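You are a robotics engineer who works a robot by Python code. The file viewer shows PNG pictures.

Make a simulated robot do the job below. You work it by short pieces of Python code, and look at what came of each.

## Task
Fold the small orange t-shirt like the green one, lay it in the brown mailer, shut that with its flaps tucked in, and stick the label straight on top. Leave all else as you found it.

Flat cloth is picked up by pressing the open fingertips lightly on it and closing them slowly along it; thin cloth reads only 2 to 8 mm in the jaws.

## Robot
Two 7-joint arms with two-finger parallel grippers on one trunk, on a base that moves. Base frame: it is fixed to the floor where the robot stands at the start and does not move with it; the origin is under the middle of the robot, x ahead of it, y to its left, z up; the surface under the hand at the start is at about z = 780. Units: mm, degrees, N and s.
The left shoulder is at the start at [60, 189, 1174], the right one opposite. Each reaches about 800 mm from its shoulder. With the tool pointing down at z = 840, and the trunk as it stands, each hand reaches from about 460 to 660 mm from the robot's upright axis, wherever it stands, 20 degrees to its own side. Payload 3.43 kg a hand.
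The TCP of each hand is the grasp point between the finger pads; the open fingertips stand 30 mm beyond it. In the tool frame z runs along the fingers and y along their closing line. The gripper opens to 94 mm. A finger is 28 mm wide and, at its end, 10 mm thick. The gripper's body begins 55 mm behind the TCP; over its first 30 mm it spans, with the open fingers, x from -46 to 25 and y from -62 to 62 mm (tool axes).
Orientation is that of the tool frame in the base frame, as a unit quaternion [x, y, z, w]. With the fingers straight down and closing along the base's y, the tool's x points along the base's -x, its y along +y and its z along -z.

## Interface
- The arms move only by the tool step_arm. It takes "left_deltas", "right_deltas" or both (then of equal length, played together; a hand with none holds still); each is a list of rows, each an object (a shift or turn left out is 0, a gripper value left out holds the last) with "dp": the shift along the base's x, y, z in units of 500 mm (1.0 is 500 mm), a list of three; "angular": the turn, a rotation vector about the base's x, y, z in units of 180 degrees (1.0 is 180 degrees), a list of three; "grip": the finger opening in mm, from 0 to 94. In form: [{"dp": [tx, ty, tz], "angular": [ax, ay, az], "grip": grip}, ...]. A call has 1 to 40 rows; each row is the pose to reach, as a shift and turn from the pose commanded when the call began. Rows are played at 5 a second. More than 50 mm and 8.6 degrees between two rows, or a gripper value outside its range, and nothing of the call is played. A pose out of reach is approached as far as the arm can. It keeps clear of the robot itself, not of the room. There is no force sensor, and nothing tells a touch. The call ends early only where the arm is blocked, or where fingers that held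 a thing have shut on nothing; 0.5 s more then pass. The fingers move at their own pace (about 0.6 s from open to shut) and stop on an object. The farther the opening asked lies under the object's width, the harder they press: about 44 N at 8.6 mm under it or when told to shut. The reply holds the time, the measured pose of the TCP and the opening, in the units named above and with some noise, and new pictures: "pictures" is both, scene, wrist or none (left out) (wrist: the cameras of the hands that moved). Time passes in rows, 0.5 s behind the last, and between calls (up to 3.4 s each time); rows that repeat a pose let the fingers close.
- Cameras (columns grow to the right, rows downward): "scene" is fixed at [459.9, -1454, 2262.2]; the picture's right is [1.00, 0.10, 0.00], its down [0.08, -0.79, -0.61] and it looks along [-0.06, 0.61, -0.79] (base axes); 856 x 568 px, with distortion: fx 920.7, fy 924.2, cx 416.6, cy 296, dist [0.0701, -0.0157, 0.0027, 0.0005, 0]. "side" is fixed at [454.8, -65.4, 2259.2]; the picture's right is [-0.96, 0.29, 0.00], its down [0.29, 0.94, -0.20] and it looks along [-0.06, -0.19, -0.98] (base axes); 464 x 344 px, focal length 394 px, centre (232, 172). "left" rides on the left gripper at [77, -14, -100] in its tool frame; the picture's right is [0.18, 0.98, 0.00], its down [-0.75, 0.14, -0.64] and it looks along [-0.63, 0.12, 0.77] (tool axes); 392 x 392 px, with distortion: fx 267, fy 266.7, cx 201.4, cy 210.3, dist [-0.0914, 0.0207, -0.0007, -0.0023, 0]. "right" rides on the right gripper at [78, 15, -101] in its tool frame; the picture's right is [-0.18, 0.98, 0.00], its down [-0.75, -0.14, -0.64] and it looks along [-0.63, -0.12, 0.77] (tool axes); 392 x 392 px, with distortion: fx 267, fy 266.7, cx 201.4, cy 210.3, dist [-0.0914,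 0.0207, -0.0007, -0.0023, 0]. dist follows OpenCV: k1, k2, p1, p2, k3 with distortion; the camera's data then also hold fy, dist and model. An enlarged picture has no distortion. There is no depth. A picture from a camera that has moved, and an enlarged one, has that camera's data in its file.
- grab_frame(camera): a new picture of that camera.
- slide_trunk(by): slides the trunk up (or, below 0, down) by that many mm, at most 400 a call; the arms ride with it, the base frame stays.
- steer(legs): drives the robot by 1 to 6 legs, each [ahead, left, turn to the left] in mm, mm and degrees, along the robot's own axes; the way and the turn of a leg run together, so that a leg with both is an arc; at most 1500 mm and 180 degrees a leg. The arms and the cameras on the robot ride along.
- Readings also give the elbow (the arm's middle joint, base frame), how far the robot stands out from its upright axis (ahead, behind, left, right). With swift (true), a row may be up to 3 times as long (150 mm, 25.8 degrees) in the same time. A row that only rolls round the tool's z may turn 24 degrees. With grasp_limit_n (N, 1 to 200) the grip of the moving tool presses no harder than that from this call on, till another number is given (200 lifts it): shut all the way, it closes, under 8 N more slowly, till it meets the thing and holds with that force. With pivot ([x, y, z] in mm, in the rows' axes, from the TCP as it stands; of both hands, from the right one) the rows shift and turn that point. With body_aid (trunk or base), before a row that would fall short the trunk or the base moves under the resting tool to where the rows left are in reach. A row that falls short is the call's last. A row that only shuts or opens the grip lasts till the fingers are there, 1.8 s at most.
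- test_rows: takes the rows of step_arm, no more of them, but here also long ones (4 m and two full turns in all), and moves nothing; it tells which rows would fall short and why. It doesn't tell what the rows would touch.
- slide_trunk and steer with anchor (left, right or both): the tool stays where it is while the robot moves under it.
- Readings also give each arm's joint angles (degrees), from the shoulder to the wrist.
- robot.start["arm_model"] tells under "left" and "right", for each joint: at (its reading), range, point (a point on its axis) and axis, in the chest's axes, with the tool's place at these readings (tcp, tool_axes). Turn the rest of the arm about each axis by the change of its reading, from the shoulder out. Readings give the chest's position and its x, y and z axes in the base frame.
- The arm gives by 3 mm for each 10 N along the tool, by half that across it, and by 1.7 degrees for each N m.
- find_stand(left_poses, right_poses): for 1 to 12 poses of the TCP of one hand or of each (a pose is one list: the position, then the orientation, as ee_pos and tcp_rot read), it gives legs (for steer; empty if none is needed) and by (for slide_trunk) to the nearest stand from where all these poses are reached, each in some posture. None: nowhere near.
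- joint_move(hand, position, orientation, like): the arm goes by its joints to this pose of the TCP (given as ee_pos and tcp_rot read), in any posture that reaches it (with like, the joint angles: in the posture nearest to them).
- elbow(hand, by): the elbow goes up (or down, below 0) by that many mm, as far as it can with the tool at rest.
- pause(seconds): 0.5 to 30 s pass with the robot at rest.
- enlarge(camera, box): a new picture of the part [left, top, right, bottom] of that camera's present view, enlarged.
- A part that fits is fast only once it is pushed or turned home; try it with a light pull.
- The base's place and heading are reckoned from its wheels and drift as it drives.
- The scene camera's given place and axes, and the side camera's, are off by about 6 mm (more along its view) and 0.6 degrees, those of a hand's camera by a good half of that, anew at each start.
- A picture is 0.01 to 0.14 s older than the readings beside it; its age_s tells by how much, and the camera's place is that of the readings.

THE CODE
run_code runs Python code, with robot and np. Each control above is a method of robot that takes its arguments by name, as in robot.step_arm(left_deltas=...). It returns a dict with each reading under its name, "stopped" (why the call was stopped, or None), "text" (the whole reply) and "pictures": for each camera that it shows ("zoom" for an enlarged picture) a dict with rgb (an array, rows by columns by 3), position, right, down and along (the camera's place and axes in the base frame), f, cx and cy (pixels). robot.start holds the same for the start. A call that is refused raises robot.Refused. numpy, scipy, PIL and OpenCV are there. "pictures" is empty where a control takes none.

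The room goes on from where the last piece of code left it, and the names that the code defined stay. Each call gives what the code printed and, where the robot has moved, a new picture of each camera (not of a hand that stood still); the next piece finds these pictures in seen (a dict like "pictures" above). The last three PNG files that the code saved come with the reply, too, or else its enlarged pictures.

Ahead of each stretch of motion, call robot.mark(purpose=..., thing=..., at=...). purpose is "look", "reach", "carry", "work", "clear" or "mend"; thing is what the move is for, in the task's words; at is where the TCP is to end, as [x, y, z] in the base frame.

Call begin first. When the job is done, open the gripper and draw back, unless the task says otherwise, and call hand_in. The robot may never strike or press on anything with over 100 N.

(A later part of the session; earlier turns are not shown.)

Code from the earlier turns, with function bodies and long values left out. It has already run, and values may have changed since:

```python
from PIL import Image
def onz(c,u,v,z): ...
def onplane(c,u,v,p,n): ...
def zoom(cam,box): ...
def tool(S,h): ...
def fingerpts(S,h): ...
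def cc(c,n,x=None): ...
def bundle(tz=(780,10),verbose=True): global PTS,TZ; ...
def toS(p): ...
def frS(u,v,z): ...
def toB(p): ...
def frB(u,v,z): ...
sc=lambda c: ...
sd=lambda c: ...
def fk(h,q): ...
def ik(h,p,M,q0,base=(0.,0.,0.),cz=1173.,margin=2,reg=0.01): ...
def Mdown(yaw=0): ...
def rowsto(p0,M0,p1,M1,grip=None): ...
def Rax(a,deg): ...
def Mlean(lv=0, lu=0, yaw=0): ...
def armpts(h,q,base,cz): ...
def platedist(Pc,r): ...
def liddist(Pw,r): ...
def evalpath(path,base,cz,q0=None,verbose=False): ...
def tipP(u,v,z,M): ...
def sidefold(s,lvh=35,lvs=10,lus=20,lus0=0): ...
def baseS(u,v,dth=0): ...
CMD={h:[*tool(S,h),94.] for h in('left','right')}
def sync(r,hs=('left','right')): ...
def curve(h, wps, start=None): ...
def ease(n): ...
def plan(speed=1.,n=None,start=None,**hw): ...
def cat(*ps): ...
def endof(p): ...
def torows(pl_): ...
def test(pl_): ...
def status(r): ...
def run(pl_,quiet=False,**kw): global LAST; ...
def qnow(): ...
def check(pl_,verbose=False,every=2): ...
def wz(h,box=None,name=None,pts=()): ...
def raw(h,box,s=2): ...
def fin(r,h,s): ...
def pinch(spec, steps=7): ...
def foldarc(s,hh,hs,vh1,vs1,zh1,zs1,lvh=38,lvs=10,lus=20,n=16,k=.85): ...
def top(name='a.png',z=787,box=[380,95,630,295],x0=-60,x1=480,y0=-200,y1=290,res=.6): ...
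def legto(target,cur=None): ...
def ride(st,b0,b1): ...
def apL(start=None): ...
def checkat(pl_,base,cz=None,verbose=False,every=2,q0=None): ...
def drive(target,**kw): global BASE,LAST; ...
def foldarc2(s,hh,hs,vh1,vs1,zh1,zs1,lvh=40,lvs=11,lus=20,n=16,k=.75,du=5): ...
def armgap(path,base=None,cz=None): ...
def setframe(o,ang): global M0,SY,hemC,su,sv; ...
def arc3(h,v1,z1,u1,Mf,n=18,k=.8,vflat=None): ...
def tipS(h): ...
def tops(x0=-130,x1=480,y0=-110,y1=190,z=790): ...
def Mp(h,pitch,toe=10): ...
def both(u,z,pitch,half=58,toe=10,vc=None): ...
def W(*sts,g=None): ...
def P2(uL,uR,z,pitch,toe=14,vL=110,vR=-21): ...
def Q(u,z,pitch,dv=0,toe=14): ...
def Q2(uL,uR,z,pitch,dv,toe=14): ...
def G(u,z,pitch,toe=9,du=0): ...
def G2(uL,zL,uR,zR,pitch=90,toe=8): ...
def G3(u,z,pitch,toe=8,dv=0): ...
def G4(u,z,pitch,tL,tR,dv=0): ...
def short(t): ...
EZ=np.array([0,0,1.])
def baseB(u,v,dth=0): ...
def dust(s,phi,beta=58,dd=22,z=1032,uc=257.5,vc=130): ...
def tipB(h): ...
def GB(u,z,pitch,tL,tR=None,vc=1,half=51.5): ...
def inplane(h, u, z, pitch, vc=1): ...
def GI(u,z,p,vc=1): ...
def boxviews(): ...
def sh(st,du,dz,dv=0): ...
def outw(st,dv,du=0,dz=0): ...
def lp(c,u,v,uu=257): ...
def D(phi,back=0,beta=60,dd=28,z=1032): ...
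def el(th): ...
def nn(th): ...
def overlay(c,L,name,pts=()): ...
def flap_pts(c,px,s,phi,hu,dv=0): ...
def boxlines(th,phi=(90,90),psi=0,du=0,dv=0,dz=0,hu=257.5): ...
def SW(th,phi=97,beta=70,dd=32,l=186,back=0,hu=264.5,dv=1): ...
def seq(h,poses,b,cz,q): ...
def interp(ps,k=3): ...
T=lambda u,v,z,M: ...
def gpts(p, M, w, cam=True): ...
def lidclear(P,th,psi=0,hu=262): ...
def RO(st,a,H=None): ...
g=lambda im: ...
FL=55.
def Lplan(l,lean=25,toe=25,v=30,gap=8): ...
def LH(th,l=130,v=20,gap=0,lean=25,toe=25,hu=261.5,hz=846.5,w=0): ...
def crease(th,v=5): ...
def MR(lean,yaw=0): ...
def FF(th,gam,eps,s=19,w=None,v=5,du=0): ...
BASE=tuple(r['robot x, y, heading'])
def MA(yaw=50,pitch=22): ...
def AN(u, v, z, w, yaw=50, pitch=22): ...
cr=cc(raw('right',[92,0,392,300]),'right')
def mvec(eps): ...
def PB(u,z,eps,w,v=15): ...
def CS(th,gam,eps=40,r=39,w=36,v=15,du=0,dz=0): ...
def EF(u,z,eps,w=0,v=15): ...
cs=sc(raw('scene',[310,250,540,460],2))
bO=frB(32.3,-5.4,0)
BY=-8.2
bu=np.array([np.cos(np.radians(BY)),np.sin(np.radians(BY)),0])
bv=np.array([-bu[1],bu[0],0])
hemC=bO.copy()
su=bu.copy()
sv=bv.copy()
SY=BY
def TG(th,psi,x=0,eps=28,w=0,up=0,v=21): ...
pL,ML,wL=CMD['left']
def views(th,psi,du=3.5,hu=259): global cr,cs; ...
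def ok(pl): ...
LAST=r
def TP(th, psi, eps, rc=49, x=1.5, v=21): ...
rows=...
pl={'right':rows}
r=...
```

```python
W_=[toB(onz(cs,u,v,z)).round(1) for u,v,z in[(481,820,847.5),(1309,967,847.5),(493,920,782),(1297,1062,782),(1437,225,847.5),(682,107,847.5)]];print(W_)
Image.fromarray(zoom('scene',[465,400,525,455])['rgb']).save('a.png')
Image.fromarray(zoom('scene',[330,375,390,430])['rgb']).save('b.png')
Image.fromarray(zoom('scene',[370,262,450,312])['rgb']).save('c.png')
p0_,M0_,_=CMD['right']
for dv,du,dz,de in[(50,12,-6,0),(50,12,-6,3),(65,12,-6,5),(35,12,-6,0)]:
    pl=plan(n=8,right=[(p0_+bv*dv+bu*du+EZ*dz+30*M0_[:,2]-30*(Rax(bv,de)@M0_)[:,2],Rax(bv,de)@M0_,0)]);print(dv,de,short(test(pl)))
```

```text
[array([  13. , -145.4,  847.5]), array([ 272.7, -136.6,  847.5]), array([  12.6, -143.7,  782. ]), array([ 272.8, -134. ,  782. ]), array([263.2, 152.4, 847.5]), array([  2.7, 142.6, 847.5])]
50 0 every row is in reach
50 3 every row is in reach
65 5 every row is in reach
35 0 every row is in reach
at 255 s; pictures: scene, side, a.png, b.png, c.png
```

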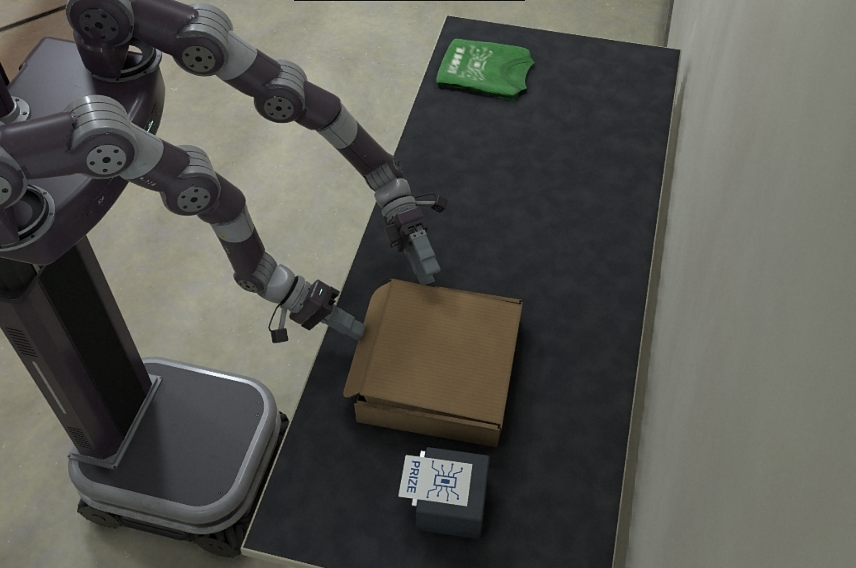

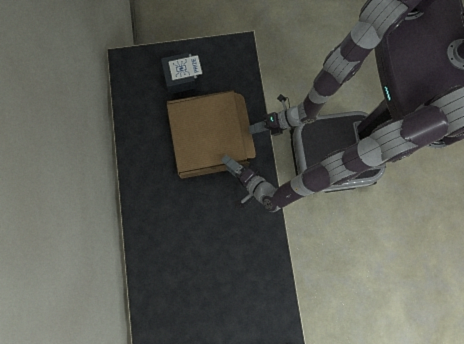

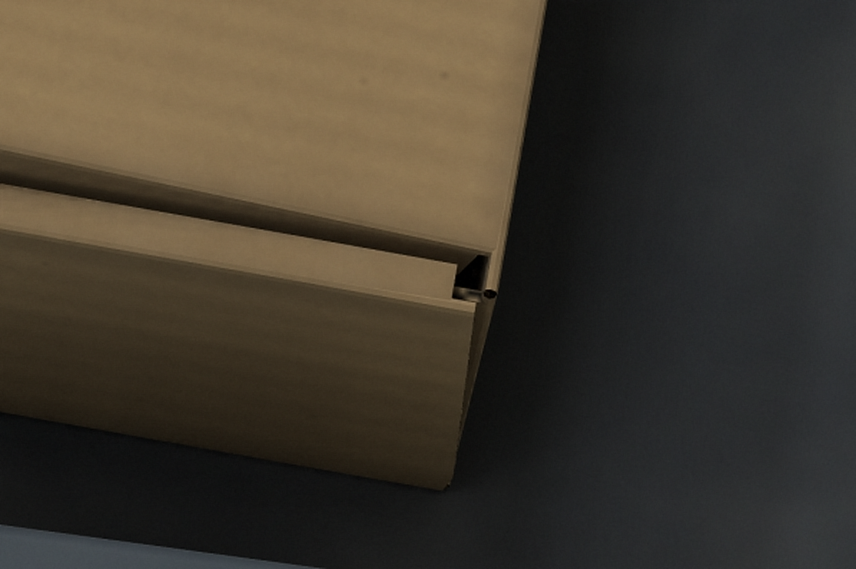

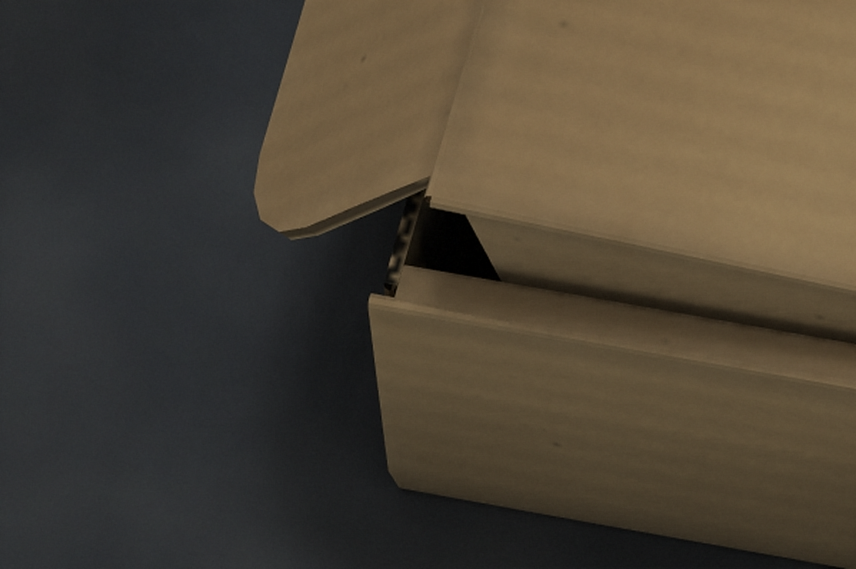

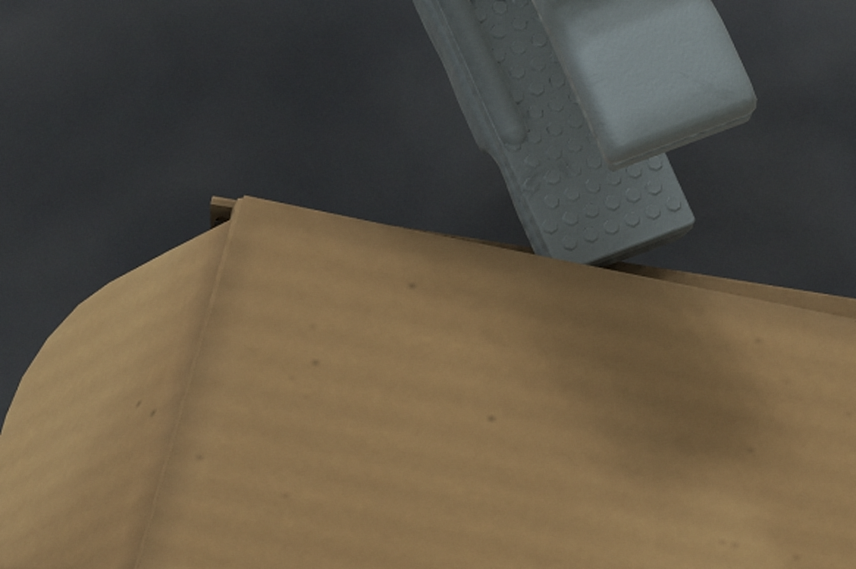

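```python
def reframe(du,dv,dth):
    global bO,BY,bu,bv,hemC,su,sv,SY
    bO=frB(du,dv,0);BY=BY+dth
    bu=np.array([np.cos(np.radians(BY)),np.sin(np.radians(BY)),0]);bv=np.array([-bu[1],bu[0],0])
    hemC=bO.copy();su=bu.copy();sv=bv.copy();SY=BY
reframe(7.85,-1.4,2.05)
print('crease R',toB(onplane(cs,511,766,frB(0,-133,0),bv)).round(1),'L',toB(onplane(cs,699,107,frB(0,133,0),bv)).round(1),'hinge',toB(onz(cs,1322,935,847.7)).round(1))
print('flap side',toB(onplane(cs,511,754,frB(0,-128,0),bv)).round(1),toB(onplane(cs,447,780,frB(0,-127,0),bv)).round(1))
p,M=tool(LAST,'right');print('right face',toB(p+30*M[:,2]),'cmd',toB(CMD['right'][0]+30*CMD['right'][1][:,2]))
print([toB(p).round(1) for p in fingerpts(LAST,'left')])
overlay(cs,boxlines(3.8,(89,89),51,hu=261),'c.png',fingerpts(LAST,'right'));overlay(cr,boxlines(3.8,(89,89),51,du=3.5,hu=261),'a.png',fingerpts(LAST,'right'))
```

```text
crease R [   7.8 -133.   864.3] L [  8.8 133.  863.5] hinge [ 262.1 -133.   847.7]
flap side [   6.5 -128.   863. ] [ -15.8 -127.   838.5]
right face [-22.4  21.3 829.9] cmd [-17.6  23.  828.2]
[array([ 72.4, 135.1, 858. ]), array([ 70.3, 138. , 848.6]), array([ 84. , 119.2, 909.4]), array([ 86.1, 116.3, 918.8]), array([ 94.9, 151.8, 858.1]), array([ 92.8, 154.7, 848.8]), array([106.4, 135.9, 909.6]), array([108.5, 133. , 918.9])]
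at 255 s; pictures: c.png, a.png
```

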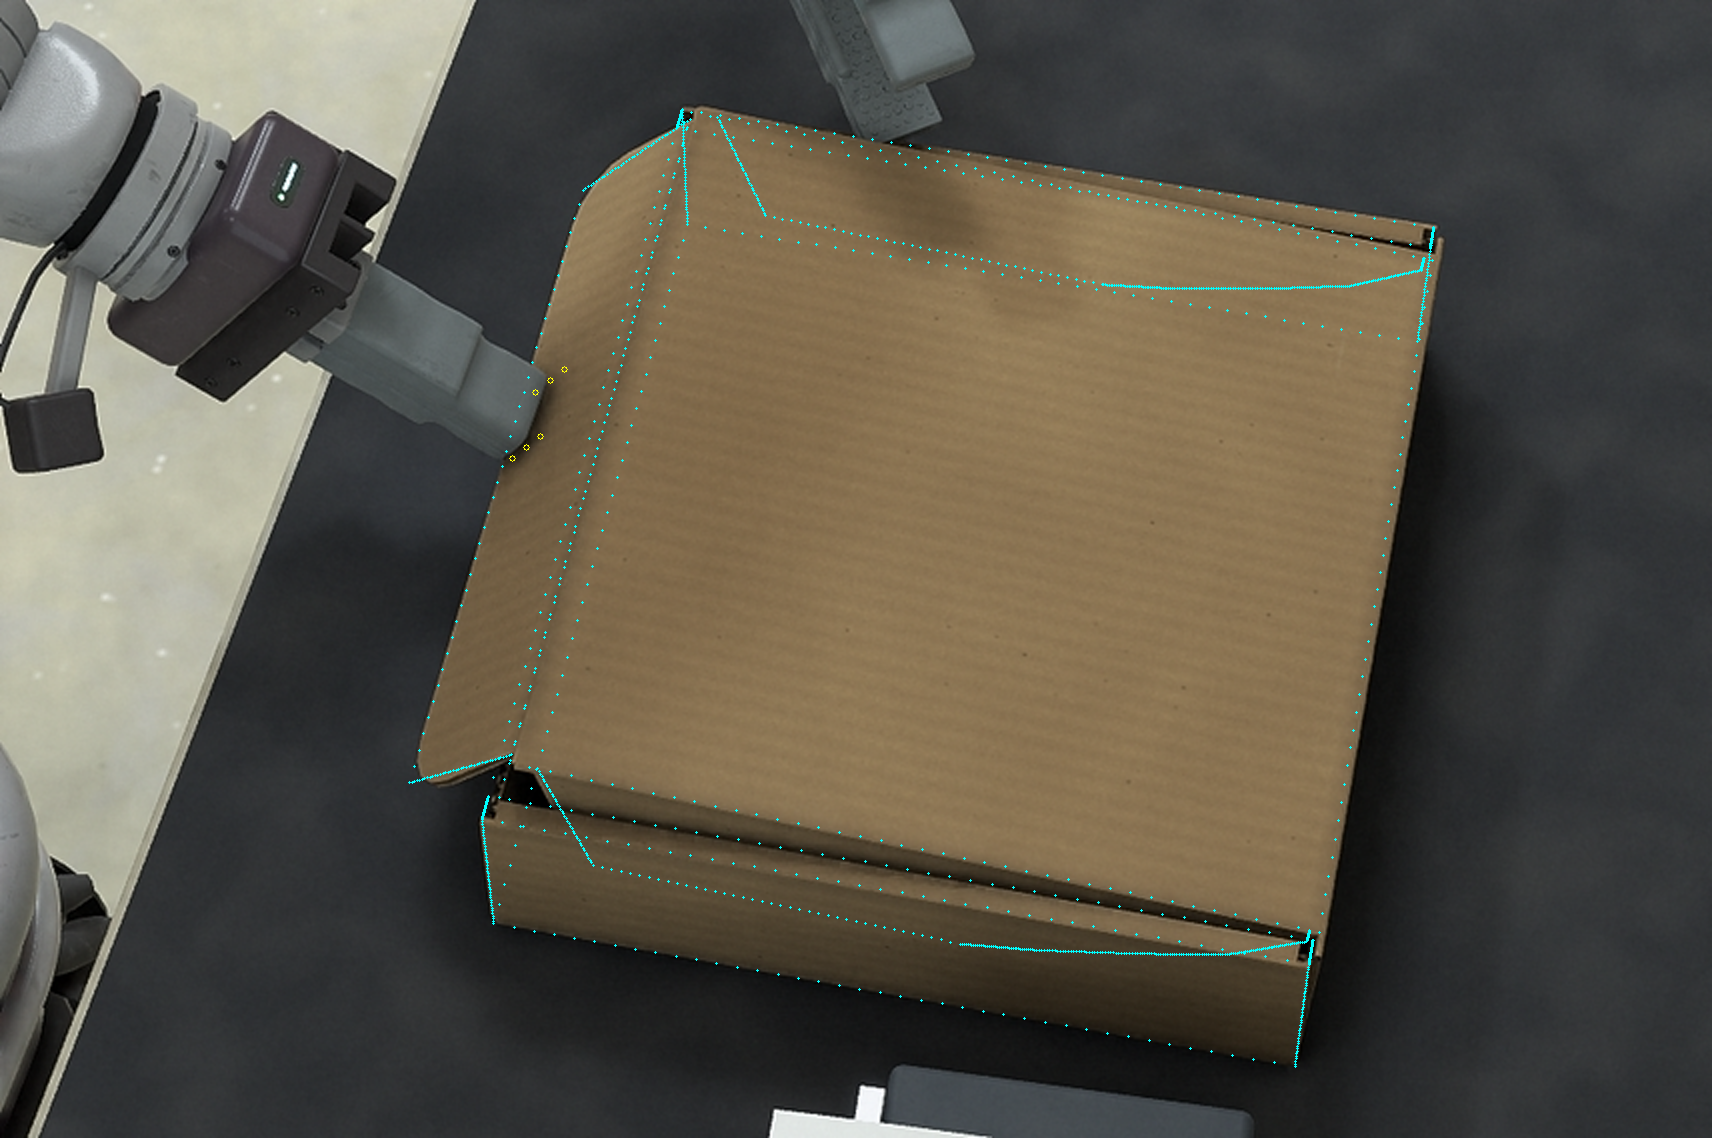

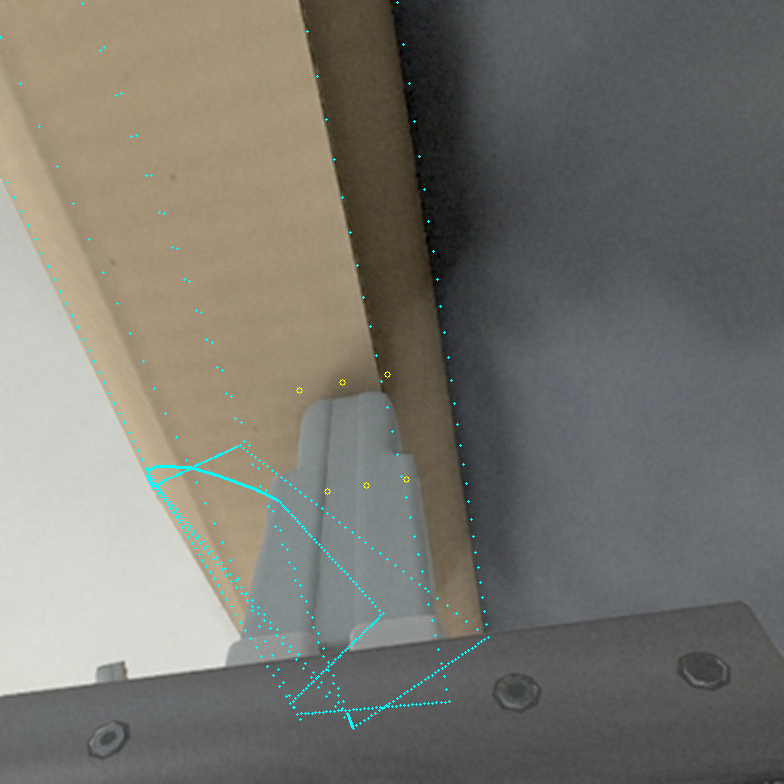

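```python
HU,HZT=264.,844.2
def TQ(th,gm,eps,rb=53,x=4.8,v=78,yaw=-2,dz=0):
    o=-nn(gm);M=Rax(EZ,yaw)@MR(90-eps);t=MR(90-eps)[:,2];m=mvec(eps);C=crease(th,v)
    if eps-gm<=90: F=C+el(gm)*rb+o*4.25+t*2.5+m*7.5
    else: F=C+el(gm)*(rb-15)+o*4.25+t*2.5-m*7.5
    F=F+bu*x+EZ*dz;return [F-30*M[:,2],M,0]
print(toB(TQ(3.7,-49,32,55,v=23)[0]+30*MR(58)[:,2]))
vs=[27,36,47,58,68,75,78]
rows=[TQ(th,gm,32,rb,v=v) for (th,gm,rb),v in zip([(2.8,-50,54.5),(2.9,-52,54),(3.1,-54.5,53.5),(3.4,-57,53),(3.8,-60,53),(4.3,-62.5,53),(4.7,-64,53)],vs)]
for p,M,w in rows: print(toB(p+30*M[:,2]).round(1),end=' ')
robot.mark(purpose='work',thing='front flap of the mailer lid',at=rows[-1][0].tolist())
r=robot.slide_trunk(by=-4);LAST=r
for h in CMD: CMD[h][0]=CMD[h][0]-EZ*4
status(r)
pl={'right':rows}
if ok(pl):
    r=run(pl)
views(4.7,68.7,hu=261)
```

```text
[-18.8  23.9 827. ]
[-18.1  27.  822.7] [-16.4  36.  822.2] [-14.3  47.  821.9] [-12.1  58.  822.2] [-10.2  68.  822.6] [ -8.7  75.  823.9] [ -7.7  78.  825.1] left pos [ 371.8 -344.   896.3] meas-cmd [ 5.6  1.3 15.6] rot 1.4 w 56.4 q [15.3, 115.7, 4.7, 25.8, -81.3, -59.2, -54.4]
right pos [ 233.7 -466.4  844.4] meas-cmd [-4.5 -2.2  4.3] rot 1.2 w 0.0 q [-37.7, 92.2, 37.1, 42.5, 41.2, -50.6, -96.7]
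t 256.1 chest [-255.7, -399.8, 1353.6] base [-257.9, -400.5, -9.3] stopped the arm was blocked; the commanded pose is now the measured one
left pos [ 370.6 -344.2  896.3] meas-cmd [ 4.4  1.1 15.6] rot 1.5 w 56.1 q [15.3, 115.6, 4.8, 25.8, -81.1, -59.1, -54.6]
right pos [ 248.9 -413.8  846. ] meas-cmd [-5.1 -2.7  5. ] rot 0.9 w 0.0 q [-43.5, 98.5, 27.8, 38.1, 51.5, -46.4, -104.9]
t 257.9 chest [-256.7, -400.1, 1353.5] base [-258.1, -400.5, -9.3] stopped None
at 258 s; pictures: scene, right, left, side, c.png, a.png
```

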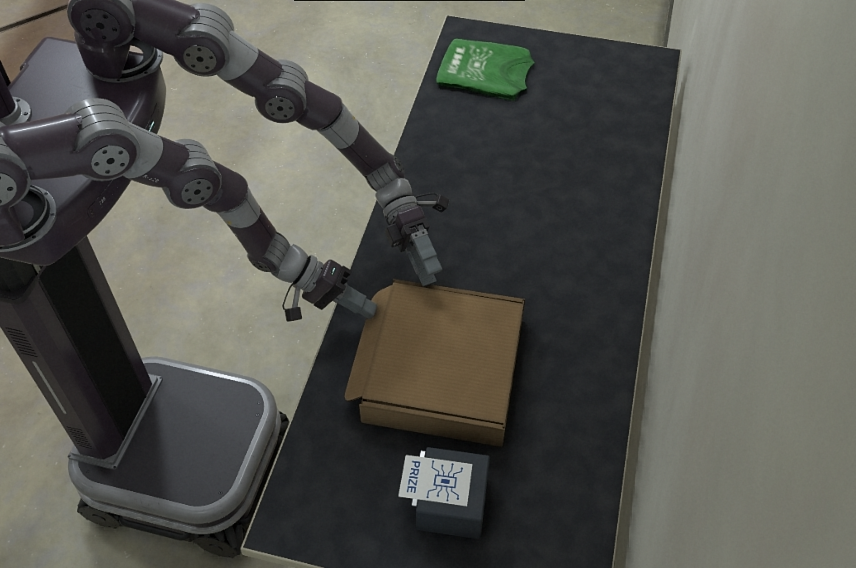

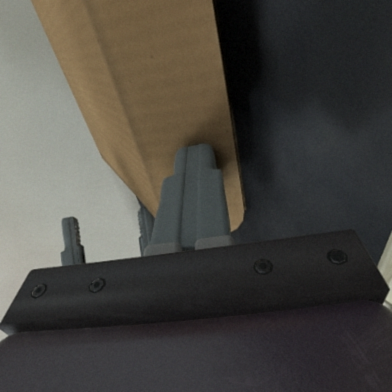

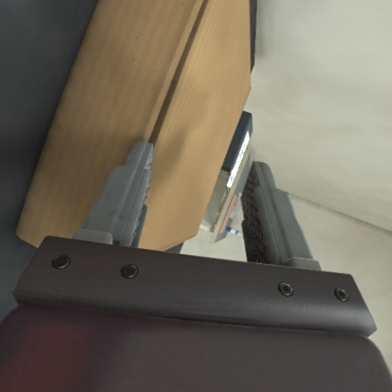

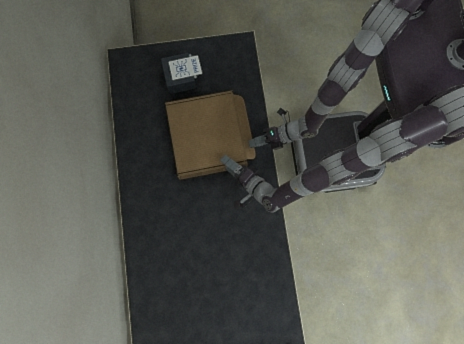

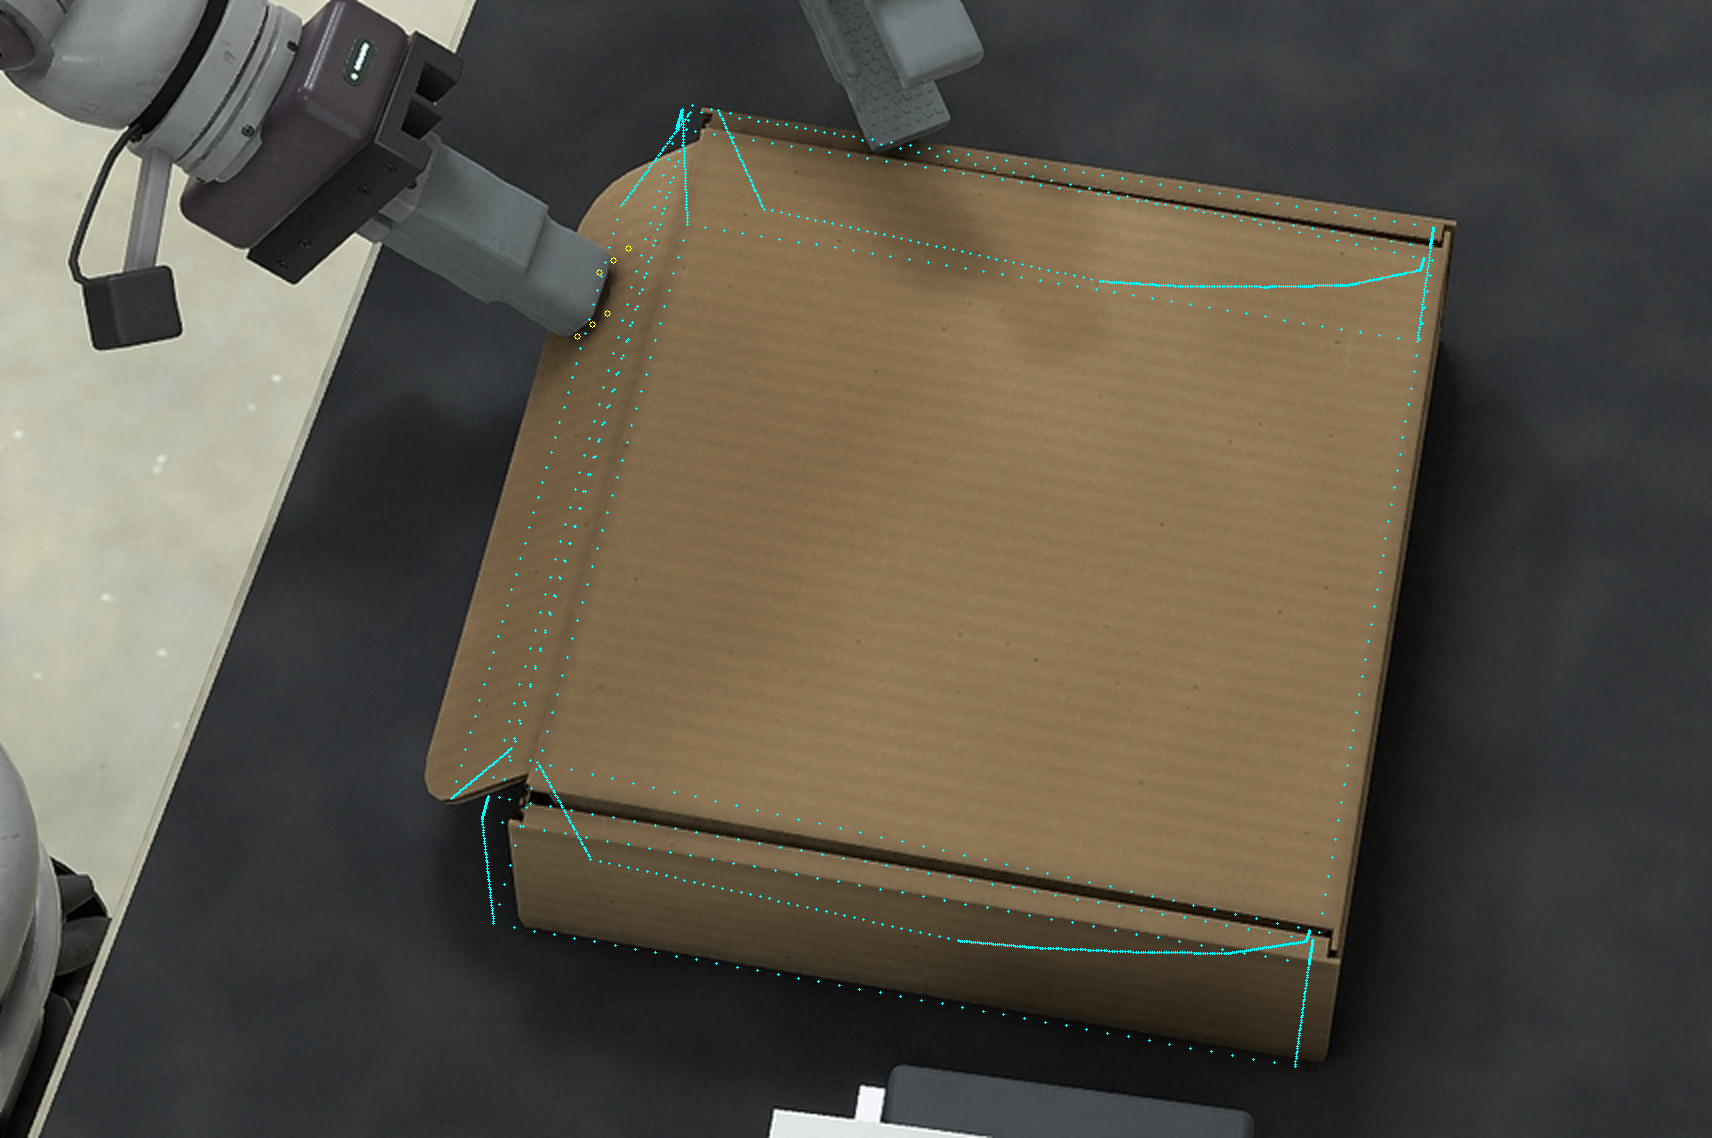

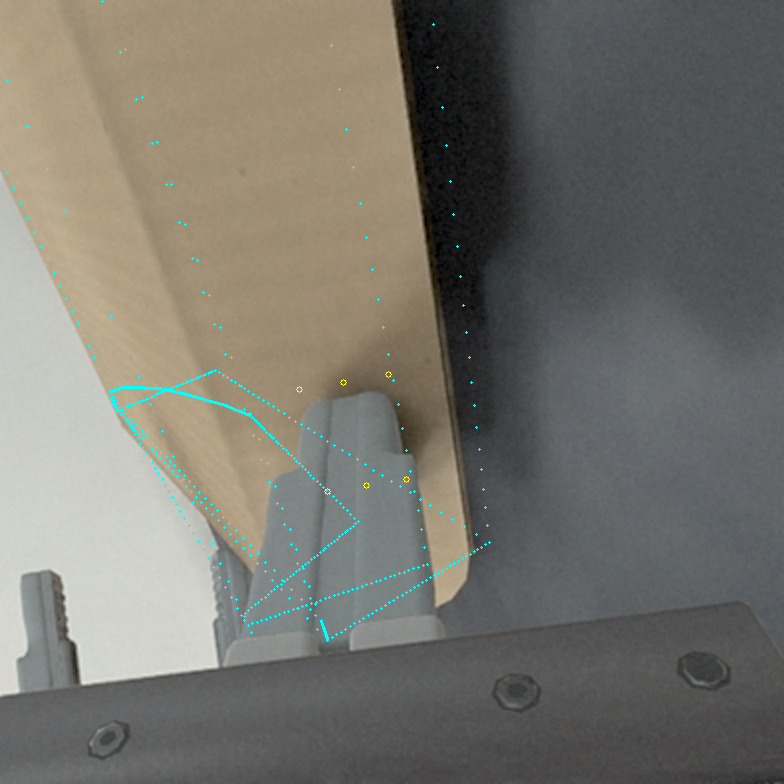

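```python
sync(LAST)
CMD['left'][2]=56.;CMD['right'][2]=0.
pL,ML,_=CMD['left'];pR,MRr,_=CMD['right']
f0=toB(pR+30*MRr[:,2]);print(f0,toB(pL))
def EF(u,z,eps,w=0,v=78,yaw=-2):
    M=Rax(EZ,yaw)@MR(90-eps);return frB(u,v,z)-30*M[:,2],M,w
pl=plan(speed=.5,right=[EF(-32,838,30),EF(-52,850,27),EF(-56,875,22)])
n=len(pl['right']);pl['left']=[[pL-EZ*min(7.5,2.5*(i+1)),ML,56.] for i in range(n)]
robot.mark(purpose='mend',thing='edge of the front flap of the mailer lid',at=pl['right'][-1][0].tolist())
if ok(pl):
    r=run(pl)
    cs=sc(raw('scene',[310,250,540,460],2));Image.fromarray(cs['rgb']).save('c.png')
    cr=cc(raw('right',[60,0,360,300]),'right');cr['rgb']=g(cr['rgb']);Image.fromarray(cr['rgb']).save('a.png')
```

```text
[-12.6  74.7 829.7] [ 75.7 157.9 896.3]
NOT OK: left hand would fall short: row 2, 3, 4, 5, 6 (row 2: the arm would meet the robot's body; short by 4.0 mm and 0.0 degrees; the last pose is in reach with the trunk moved by -100.0 mm; with body_aid the robot looks for a place from which the rows are in reach)
at 258 s; pictures: scene, side
```

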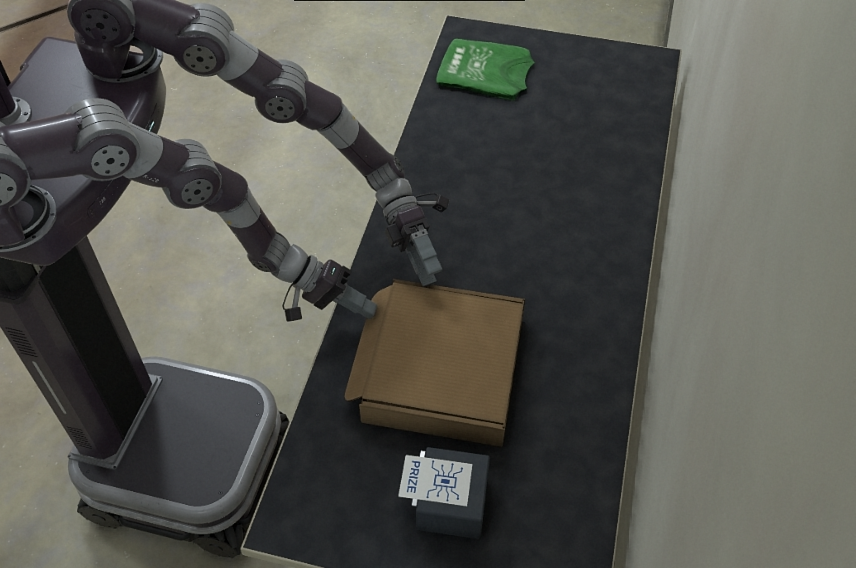

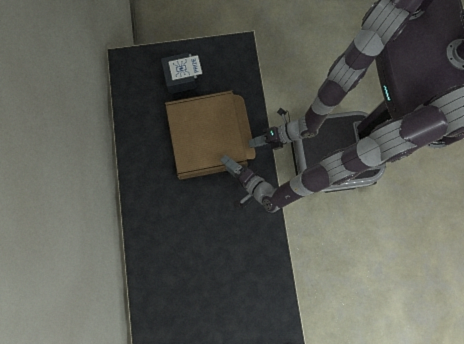

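```python
pl=plan(speed=.55,right=[EF(-32,838,30),EF(-54,850,27),EF(-62,885,24),EF(-62,950,22)])
robot.mark(purpose='mend',thing='edge of the front flap of the mailer lid',at=pl['right'][-1][0].tolist())
if ok(pl):
    r=run(pl)
    cs=sc(raw('scene',[310,250,540,460],2));Image.fromarray(cs['rgb']).save('c.png')
    cr=cc(raw('right',[92,0,392,300]),'right');cr['rgb']=g(cr['rgb']);Image.fromarray(cr['rgb']).save('a.png')
```

```text
left pos [ 370.7 -344.1  896.1] meas-cmd [ 0.1  0.1 -0.2] rot 0.2 w 56.1 q [15.3, 115.5, 4.9, 25.9, -81.1, -59.3, -54.6]
right pos [ 199.2 -403.   961.1] meas-cmd [ 1.6  1.9 -0.1] rot 0.2 w 0.0 q [-51.9, 69.8, 46.7, 60.5, 51.3, -66.1, -92.3]
t 260.0 chest [-255.9, -399.4, 1353.6] base [-258.0, -400.5, -9.3] stopped None
at 260 s; pictures: scene, right, side, c.png, a.png
```

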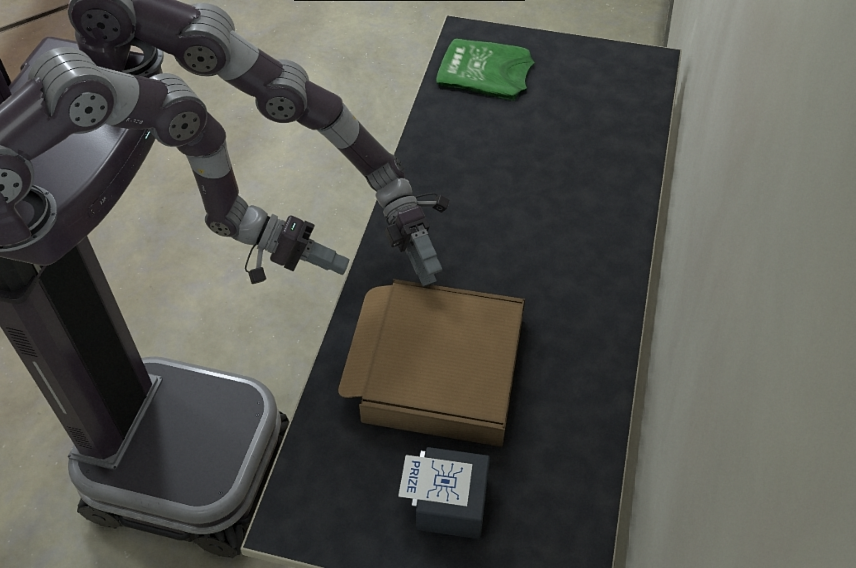

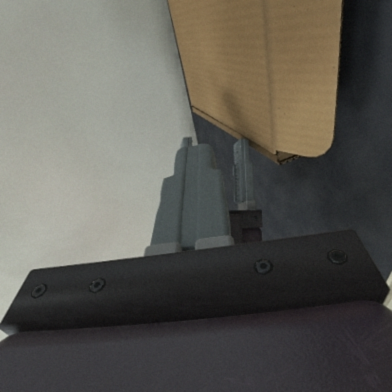

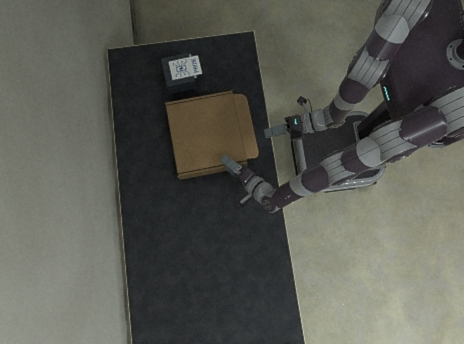

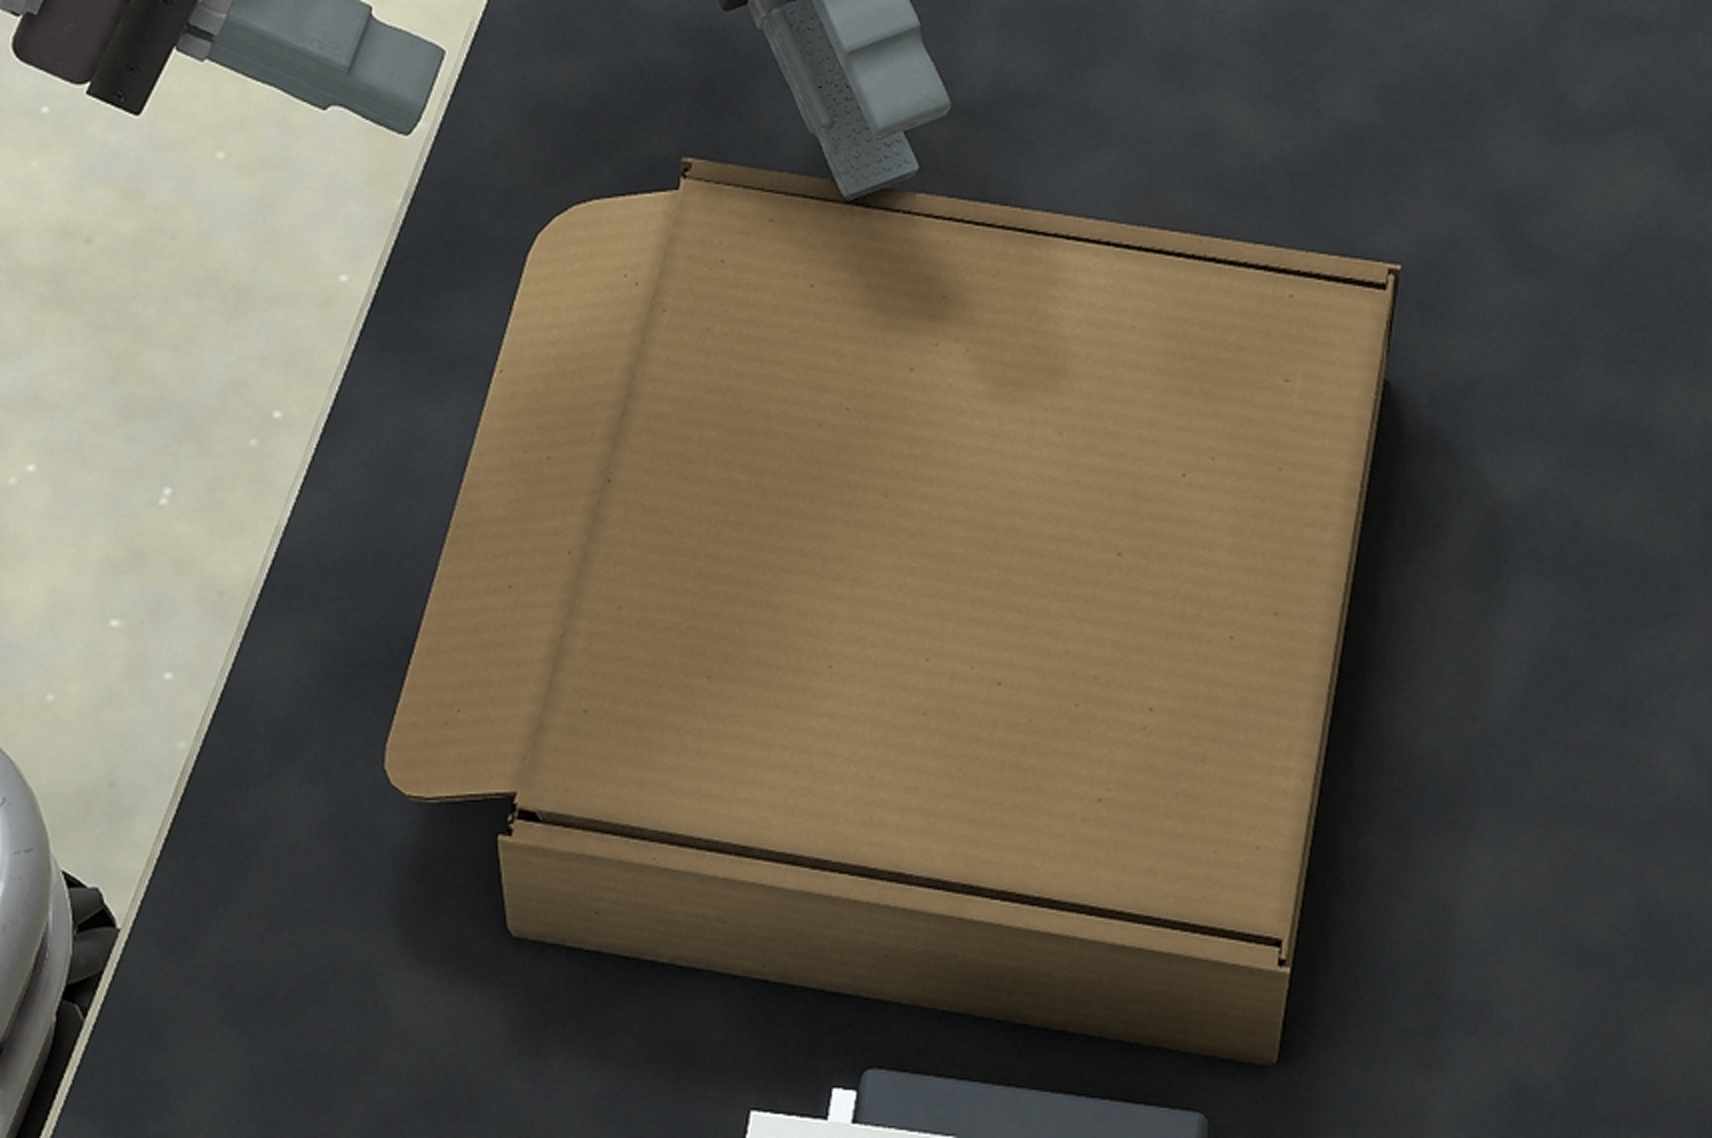

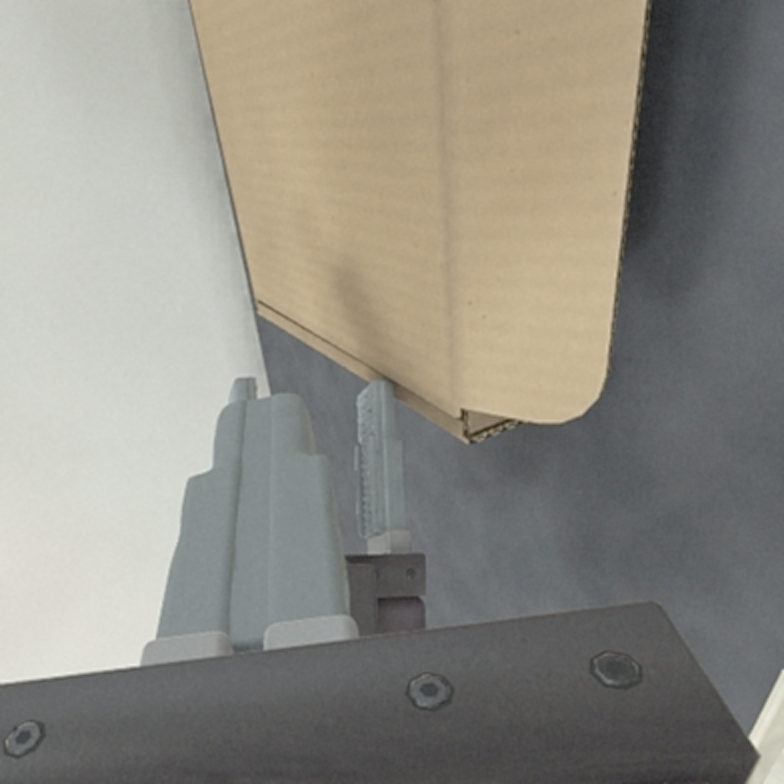

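```python
W_=[toB(onz(cs,u,v,z)).round(1) for u,v,z in[(498,836,847.5),(1290,968,847.5),(511,935,782),(1277,1063,782),(1401,266,847.5),(682,158,847.5)]];print(W_)
a=np.degrees(np.arctan2(W_[1][1]-W_[0][1]+W_[4][1]-W_[5][1],W_[1][0]-W_[0][0]+W_[4][0]-W_[5][0]));c=(W_[0]+W_[5])/2;print(a,c)
reframe(c[0],c[1],a);print('moved',bO-np.array([227.4,-474.9,0]),BY,'base',toB(np.array([BASE[0],BASE[1],0])),BASE[2]-BY)
print('label',[toB(np.array(PTS[k])).round() for k in('la','lb','lc')])
HU,HZT=261.,846.
def BS(lean,toe,kind,v=40,w=80,dep=24,gap=0):
    if kind=='v': M=Rax(sv,-lean)@Mdown(SY+180);M=Rax(su,-toe)@M;off=np.array([-14,0,30-dep])
    else: M=Mp('left',lean,toe);off=np.array([0,-np.sign(M[2,1])*(w/2+10),30-dep])
    return frB(263+gap,v,848)-M@off,M,w
Rp=[FF(19,-10,20,v=20)[:2],FF(17,-45,15,v=20)[:2],FF(16,-70,14,v=20)[:2],FF(15,-84,35,v=20,w=32)[:2],FF(10.5,-88,45,v=20,w=32)[:2]]
Mlab=Rax(EZ,-3.3-BY)@Mp('right',88,0);lab=((np.array(PTS['la'])+np.array(PTS['lb']))/2-Mlab[:,2]*8,Mlab)
res=[]
for dth in(0,-15,-30):
  for ub in(-530,-490,-450):
    for vb in({0:(0,),-15:(60,130),-30:(150,240)}[dth]):
      for cz in(1250,1170):
        b=baseB(ub+(0,15,50)[(0,-15,-30).index(dth)],vb,dth)
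        o,q=seq('right',Rp,b,cz,qnow()['right']);ol,_=seq('right',[lab],b,cz,q)
        o0,q0=seq('left',[tuple(CMD['left'][:2])],b,cz,qnow()['left'])
        out=[]
        for lean,toe,kind in[(35,10,'u'),(45,10,'u'),(40,0,'v')]:
            o1,q1=seq('left',interp([tuple(CMD['left'][:2]),BS(lean,toe,kind)[:2]],4),b,cz,q0);out.append((o1[-1][0],int(q1[3]),int(q1[4]),int(q1[5]),int(q1[6])))
        print(dth,ub,vb,cz,'R e',max(x[0] for x in o),'plate',min(x[1] for x in o),'j6',min(x[3] for x in o),'lab',ol[0][0],'L0',o0[0][0],o0[0][3],out)
```

```text
[array([   8.5, -142.7,  847.5]), array([ 268.8, -140.2,  847.5]), array([   9.2, -142.3,  782. ]), array([ 269.1, -139.2,  782. ]), array([267.1, 146.9, 847.5]), array([  6.8, 144.6, 847.5])]
0.528259602081062 [  7.7   1.  847.5]
moved [ 58.7 -18.    0. ] -5.621740397918938 base [-550.6   38.7    0. ] -3.678259602081063
label [array([ 102., -231.,  857.]), array([ 105., -307.,  858.]), array([ 219., -303.,  859.])]
0 -530 0 1250 R e 0 plate 77 j6 -74 lab 0 L0 0 -63 [(97, 22, -161, -21, 81), (74, 21, -161, -12, 79), (88, 31, -161, -8, -10)]
0 -530 0 1170 R e 0 plate 75 j6 -74 lab 0 L0 0 -63 [(79, 24, -161, -26, 81), (54, 24, -161, -17, 79), (77, 38, -161, -11, -10)]
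0 -490 0 1250 R e 0 plate 41 j6 -78 lab 0 L0 0 -65 [(62, 23, -161, -21, 81), (39, 23, -161, -12, 79), (37, 19, -24, 21, -145)]
0 -490 0 1170 R e 0 plate 36 j6 -78 lab 0 L0 0 -65 [(47, 27, -161, -26, 81), (15, 19, 5, 22, -86), (13, 19, -19, 29, -151)]
0 -450 0 1250 R e 0 plate 4 j6 -81 lab 0 L0 0 -67 [(30, 27, -161, -20, 81), (2, 19, 5, 15, -87), (3, 19, -26, 22, -142)]
0 -450 0 1170 R e 0 plate -4 j6 -81 lab 0 L0 0 -67 [(21, 39, -161, -22, 81), (0, 37, 10, 7, -92), (0, 45, -42, 15, -126)]
-15 -530 60 1250 R e 0 plate 64 j6 -75 lab 0 L0 0 -66 [(54, 26, -161, -19, 83), (26, 19, -3, 14, -76), (28, 19, -30, 23, -137)]
-15 -530 60 1170 R e 0 plate 62 j6 -74 lab 0 L0 0 -66 [(41, 33, -161, -23, 83), (3, 19, -2, 23, -77), (4, 19, -23, 31, -144)]
-15 -530 130 1250 R e 0 plate 87 j6 -79 lab 0 L0 0 -66 [(76, 28, -161, -17, 87), (46, 19, -19, 15, -56), (50, 19, -36, 25, -127)]
-15 -530 130 1170 R e 0 plate 81 j6 -79 lab 0 L0 0 -65 [(64, 33, -161, -21, 87), (23, 19, -13, 22, -62), (27, 19, -29, 32, -135)]
-15 -490 60 1250 R e 0 plate 30 j6 -80 lab 0 L0 0 -69 [(14, 19, 2, 25, -79), (0, 32, -19, 5, -58), (0, 23, -41, 20, -124)]
-15 -490 60 1170 R e 0 plate 24 j6 -79 lab 0 L0 0 -69 [(0, 34, 2, 25, -79), (0, 43, -27, 3, -51), (0, 37, -48, 17, -116)]
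-15 -490 130 1250 R e 0 plate 54 j6 -85 lab 0 L0 0 -70 [(34, 19, -6, 25, -66), (12, 19, -23, 16, -51), (19, 19, -37, 27, -124)]
-15 -490 130 1170 R e 0 plate 43 j6 -85 lab 0 L0 0 -69 [(14, 19, -5, 33, -68), (0, 33, -28, 13, -46), (0, 25, -36, 29, -126)]
-15 -450 60 1250 R e 0 plate -6 j6 -84 lab 0 L0 0 -72 [(0, 41, 1, 9, -78), (0, 54, 14, -10, -92), (0, 9, -51, 18, -113)]
-15 -450 60 1170 R e 0 plate -15 j6 -84 lab 0 L0 0 -71 [(0, 56, 1, 9, -78), (0, 67, 16, -9, -94), (0, 25, -55, 17, -109)]
-15 -450 130 1250 R e 0 plate 21 j6 -91 lab 0 L0 0 -74 [(1, 19, -8, 26, -63), (0, 48, 77, -8, -149), (0, 14, -46, 25, -113)]
-15 -450 130 1170 R e 0 plate 5 j6 -91 lab 0 L0 0 -74 [(0, 45, -12, 18, -59), (0, 63, 73, -8, -145), (0, 28, -51, 23, -107)]
-30 -530 150 1250 R e 0 plate 63 j6 -78 lab 17 L0 0 -74 [(1, 19, -6, 26, -66), (0, 49, 70, -7, -144), (0, 14, -46, 24, -114)]
-30 -530 150 1170 R e 0 plate 59 j6 -77 lab 0 L0 0 -73 [(0, 45, -9, 17, -62), (0, 64, 67, -7, -141), (0, 28, -51, 22, -109)]
-30 -530 240 1250 R e 0 plate 113 j6 -79 lab 52 L0 0 -75 [(35, 19, -16, 26, -51), (26, 39, 101, -12, -169), (27, 19, -42, 31, -114)]
-30 -530 240 1170 R e 0 plate 108 j6 -78 lab 13 L0 0 -74 [(15, 19, -13, 34, -54), (19, 52, 101, -13, -169), (4, 19, -36, 39, -122)]
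-30 -490 150 1250 R e 0 plate 33 j6 -85 lab 0 L0 0 -78 [(0, 38, -26, 8, -44), (0, 60, 32, -15, -103), (68, 76, 10, -15, -169)]
-30 -490 150 1170 R e 0 plate 24 j6 -84 lab 0 L0 0 -77 [(0, 54, -27, 8, -44), (0, 73, 35, -13, -107), (70, 86, 10, -13, -169)]
-30 -490 240 1250 R e 0 plate 84 j6 -86 lab 30 L0 0 -81 [(5, 19, -18, 28, -47), (0, 43, 100, -14, -166), (96, 67, 15, -10, -169)]
-30 -490 240 1170 R e 0 plate 76 j6 -86 lab 0 L0 0 -80 [(0, 41, -23, 22, -42), (0, 59, 94, -14, -160), (97, 77, 14, -8, -169)]
-30 -450 150 1250 R e 0 plate 4 j6 -91 lab 0 L0 0 -82 [(0, 69, 41, -7, -110), (0, 68, 25, -23, -94), (63, 88, 15, -25, -169)]
-30 -450 150 1170 R e 0 plate -10 j6 -91 lab 0 L0 0 -82 [(0, 82, 59, -5, -128), (0, 81, 27, -20, -97), (66, 98, 14, -22, -169)]
-30 -450 240 1250 R e 0 plate 56 j6 -93 lab 10 L0 0 -87 [(10, 59, 107, -10, -169), (0, 59, 62, -18, -125), (89, 79, 20, -20, -169)]
-30 -450 240 1170 R e 0 plate 45 j6 -93 lab 0 L0 0 -87 [(13, 71, 107, -11, -169), (0, 71, 66, -17, -129), (92, 89, 19, -18, -169)]
at 260 s; pictures: none, as the robot has not moved
```

```python
def BS(lean,toe,v=70,w=60,dep=26,gap=0,dz=0):
    M=Mp('left',lean,toe);off=np.array([0,-np.sign(M[2,1])*(w/2+10),30-dep])
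    return frB(263+gap,v,848+dz)-M@off,M,w
for lean,toe in[(36,35),(36,50),(42,40)]:
    for w in(40,60):
        p,M,w=BS(lean,toe,w=w);P=gpts(p,M,w);d1,d2=lidclear(P,19,hu=261);print(lean,toe,w,'body clear',d1[68:].min().round(),'finger step',d1[36:68].min().round(1),'lowest',P[:,2].min().round())
for dth in(-20,-30,-38):
  for ub,vb in {-20:[(-490,90),(-470,120),(-455,150)],-30:[(-480,150),(-460,180),(-440,220)],-38:[(-450,220),(-420,260)]}[dth]:
      for cz in(1260,1190):
        b=baseB(ub,vb,dth)
        o,q=seq('right',Rp,b,cz,qnow()['right']);ol,_=seq('right',[lab],b,cz,q)
        o0,q0=seq('left',[tuple(CMD['left'][:2])],b,cz,qnow()['left'])
        out=[]
        for lean,toe in[(36,35),(36,50),(42,40)]:
            o1,q1=seq('left',interp([tuple(CMD['left'][:2]),BS(lean,toe)[:2]],4),b,cz,q0);out.append((o1[-1][0],int(q1[3]),int(q1[4]),int(q1[5]),int(q1[6])))
        print(dth,ub,vb,cz,'R e',max(x[0] for x in o),'plate',min(x[1] for x in o),'j6',min(x[3] for x in o),'lab',ol[0][0],'L0',o0[0][0],o0[0][3],out)
```

```text
36 35 40 body clear 4.0 finger step 1.9 lowest 824.0
36 35 60 body clear 4.0 finger step 1.9 lowest 824.0
36 50 40 body clear -2.0 finger step -1.5 lowest 826.0
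36 50 60 body clear 5.0 finger step -1.5 lowest 826.0
42 40 40 body clear -4.0 finger step -0.0 lowest 827.0
42 40 60 body clear 3.0 finger step -0.0 lowest 827.0
-20 -490 90 1260 R e 0 plate 50 j6 -78 lab 0 L0 0 -69 [(24, 19, -118, -34, 39), (49, 19, -104, -46, 26), (21, 19, -105, -36, 23)]
-20 -490 90 1190 R e 0 plate 45 j6 -78 lab 0 L0 0 -69 [(1, 19, -125, -39, 48), (25, 19, -109, -50, 33), (0, 30, -105, -38, 23)]
-20 -470 120 1260 R e 0 plate 45 j6 -83 lab 0 L0 0 -72 [(11, 19, -118, -32, 41), (35, 19, -103, -45, 26), (8, 19, -104, -35, 24)]
-20 -470 120 1190 R e 0 plate 37 j6 -83 lab 0 L0 0 -72 [(0, 42, -108, -30, 29), (10, 19, -109, -49, 34), (0, 45, -91, -34, 8)]
-20 -455 150 1260 R e 0 plate 47 j6 -87 lab 0 L0 0 -74 [(3, 19, -118, -30, 43), (26, 19, -102, -43, 27), (0, 23, -99, -32, 20)]
-20 -455 150 1190 R e 0 plate 35 j6 -87 lab 0 L0 0 -74 [(0, 48, -100, -27, 23), (1, 20, -108, -47, 35), (0, 50, -82, -32, 1)]
-30 -480 150 1260 R e 0 plate 63 j6 -78 lab 22 L0 0 -73 [(0, 27, -111, -30, 33), (23, 19, -103, -45, 26), (0, 31, -92, -33, 10)]
-30 -480 150 1190 R e 0 plate 59 j6 -78 lab 0 L0 0 -73 [(0, 51, -97, -28, 18), (0, 29, -103, -48, 27), (0, 52, -82, -34, -1)]
-30 -460 180 1260 R e 0 plate 65 j6 -82 lab 22 L0 0 -77 [(0, 41, -93, -26, 16), (10, 19, -101, -44, 26), (0, 42, -77, -31, -4)]
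-30 -460 180 1190 R e 0 plate 57 j6 -82 lab 0 L0 0 -77 [(0, 57, -86, -26, 8), (0, 43, -92, -44, 14), (0, 58, -72, -32, -9)]
-30 -440 220 1260 R e 0 plate 75 j6 -86 lab 27 L0 0 -80 [(0, 46, -81, -23, 7), (1, 19, -99, -41, 26), (0, 47, -66, -30, -12)]
-30 -440 220 1190 R e 0 plate 64 j6 -86 lab 0 L0 0 -80 [(0, 61, -77, -23, 2), (0, 50, -84, -40, 7), (0, 61, -63, -30, -16)]
-38 -450 220 1260 R e 0 plate 81 j6 -80 lab 50 L0 0 -81 [(0, 52, -73, -25, -3), (0, 36, -87, -42, 9), (0, 52, -62, -32, -18)]
-38 -450 220 1190 R e 0 plate 75 j6 -80 lab 15 L0 0 -81 [(0, 65, -71, -25, -5), (0, 55, -82, -42, 1), (0, 65, -61, -33, -20)]
-38 -420 260 1260 R e 0 plate 91 j6 -84 lab 52 L0 0 -87 [(0, 57, -57, -24, -16), (0, 47, -74, -40, -3), (0, 57, -49, -33, -28)]
-38 -420 260 1190 R e 0 plate 81 j6 -84 lab 17 L0 0 -87 [(0, 70, -57, -24, -16), (0, 63, -71, -41, -6), (0, 70, -48, -33, -29)]
at 260 s; pictures: none, as the robot has not moved
```

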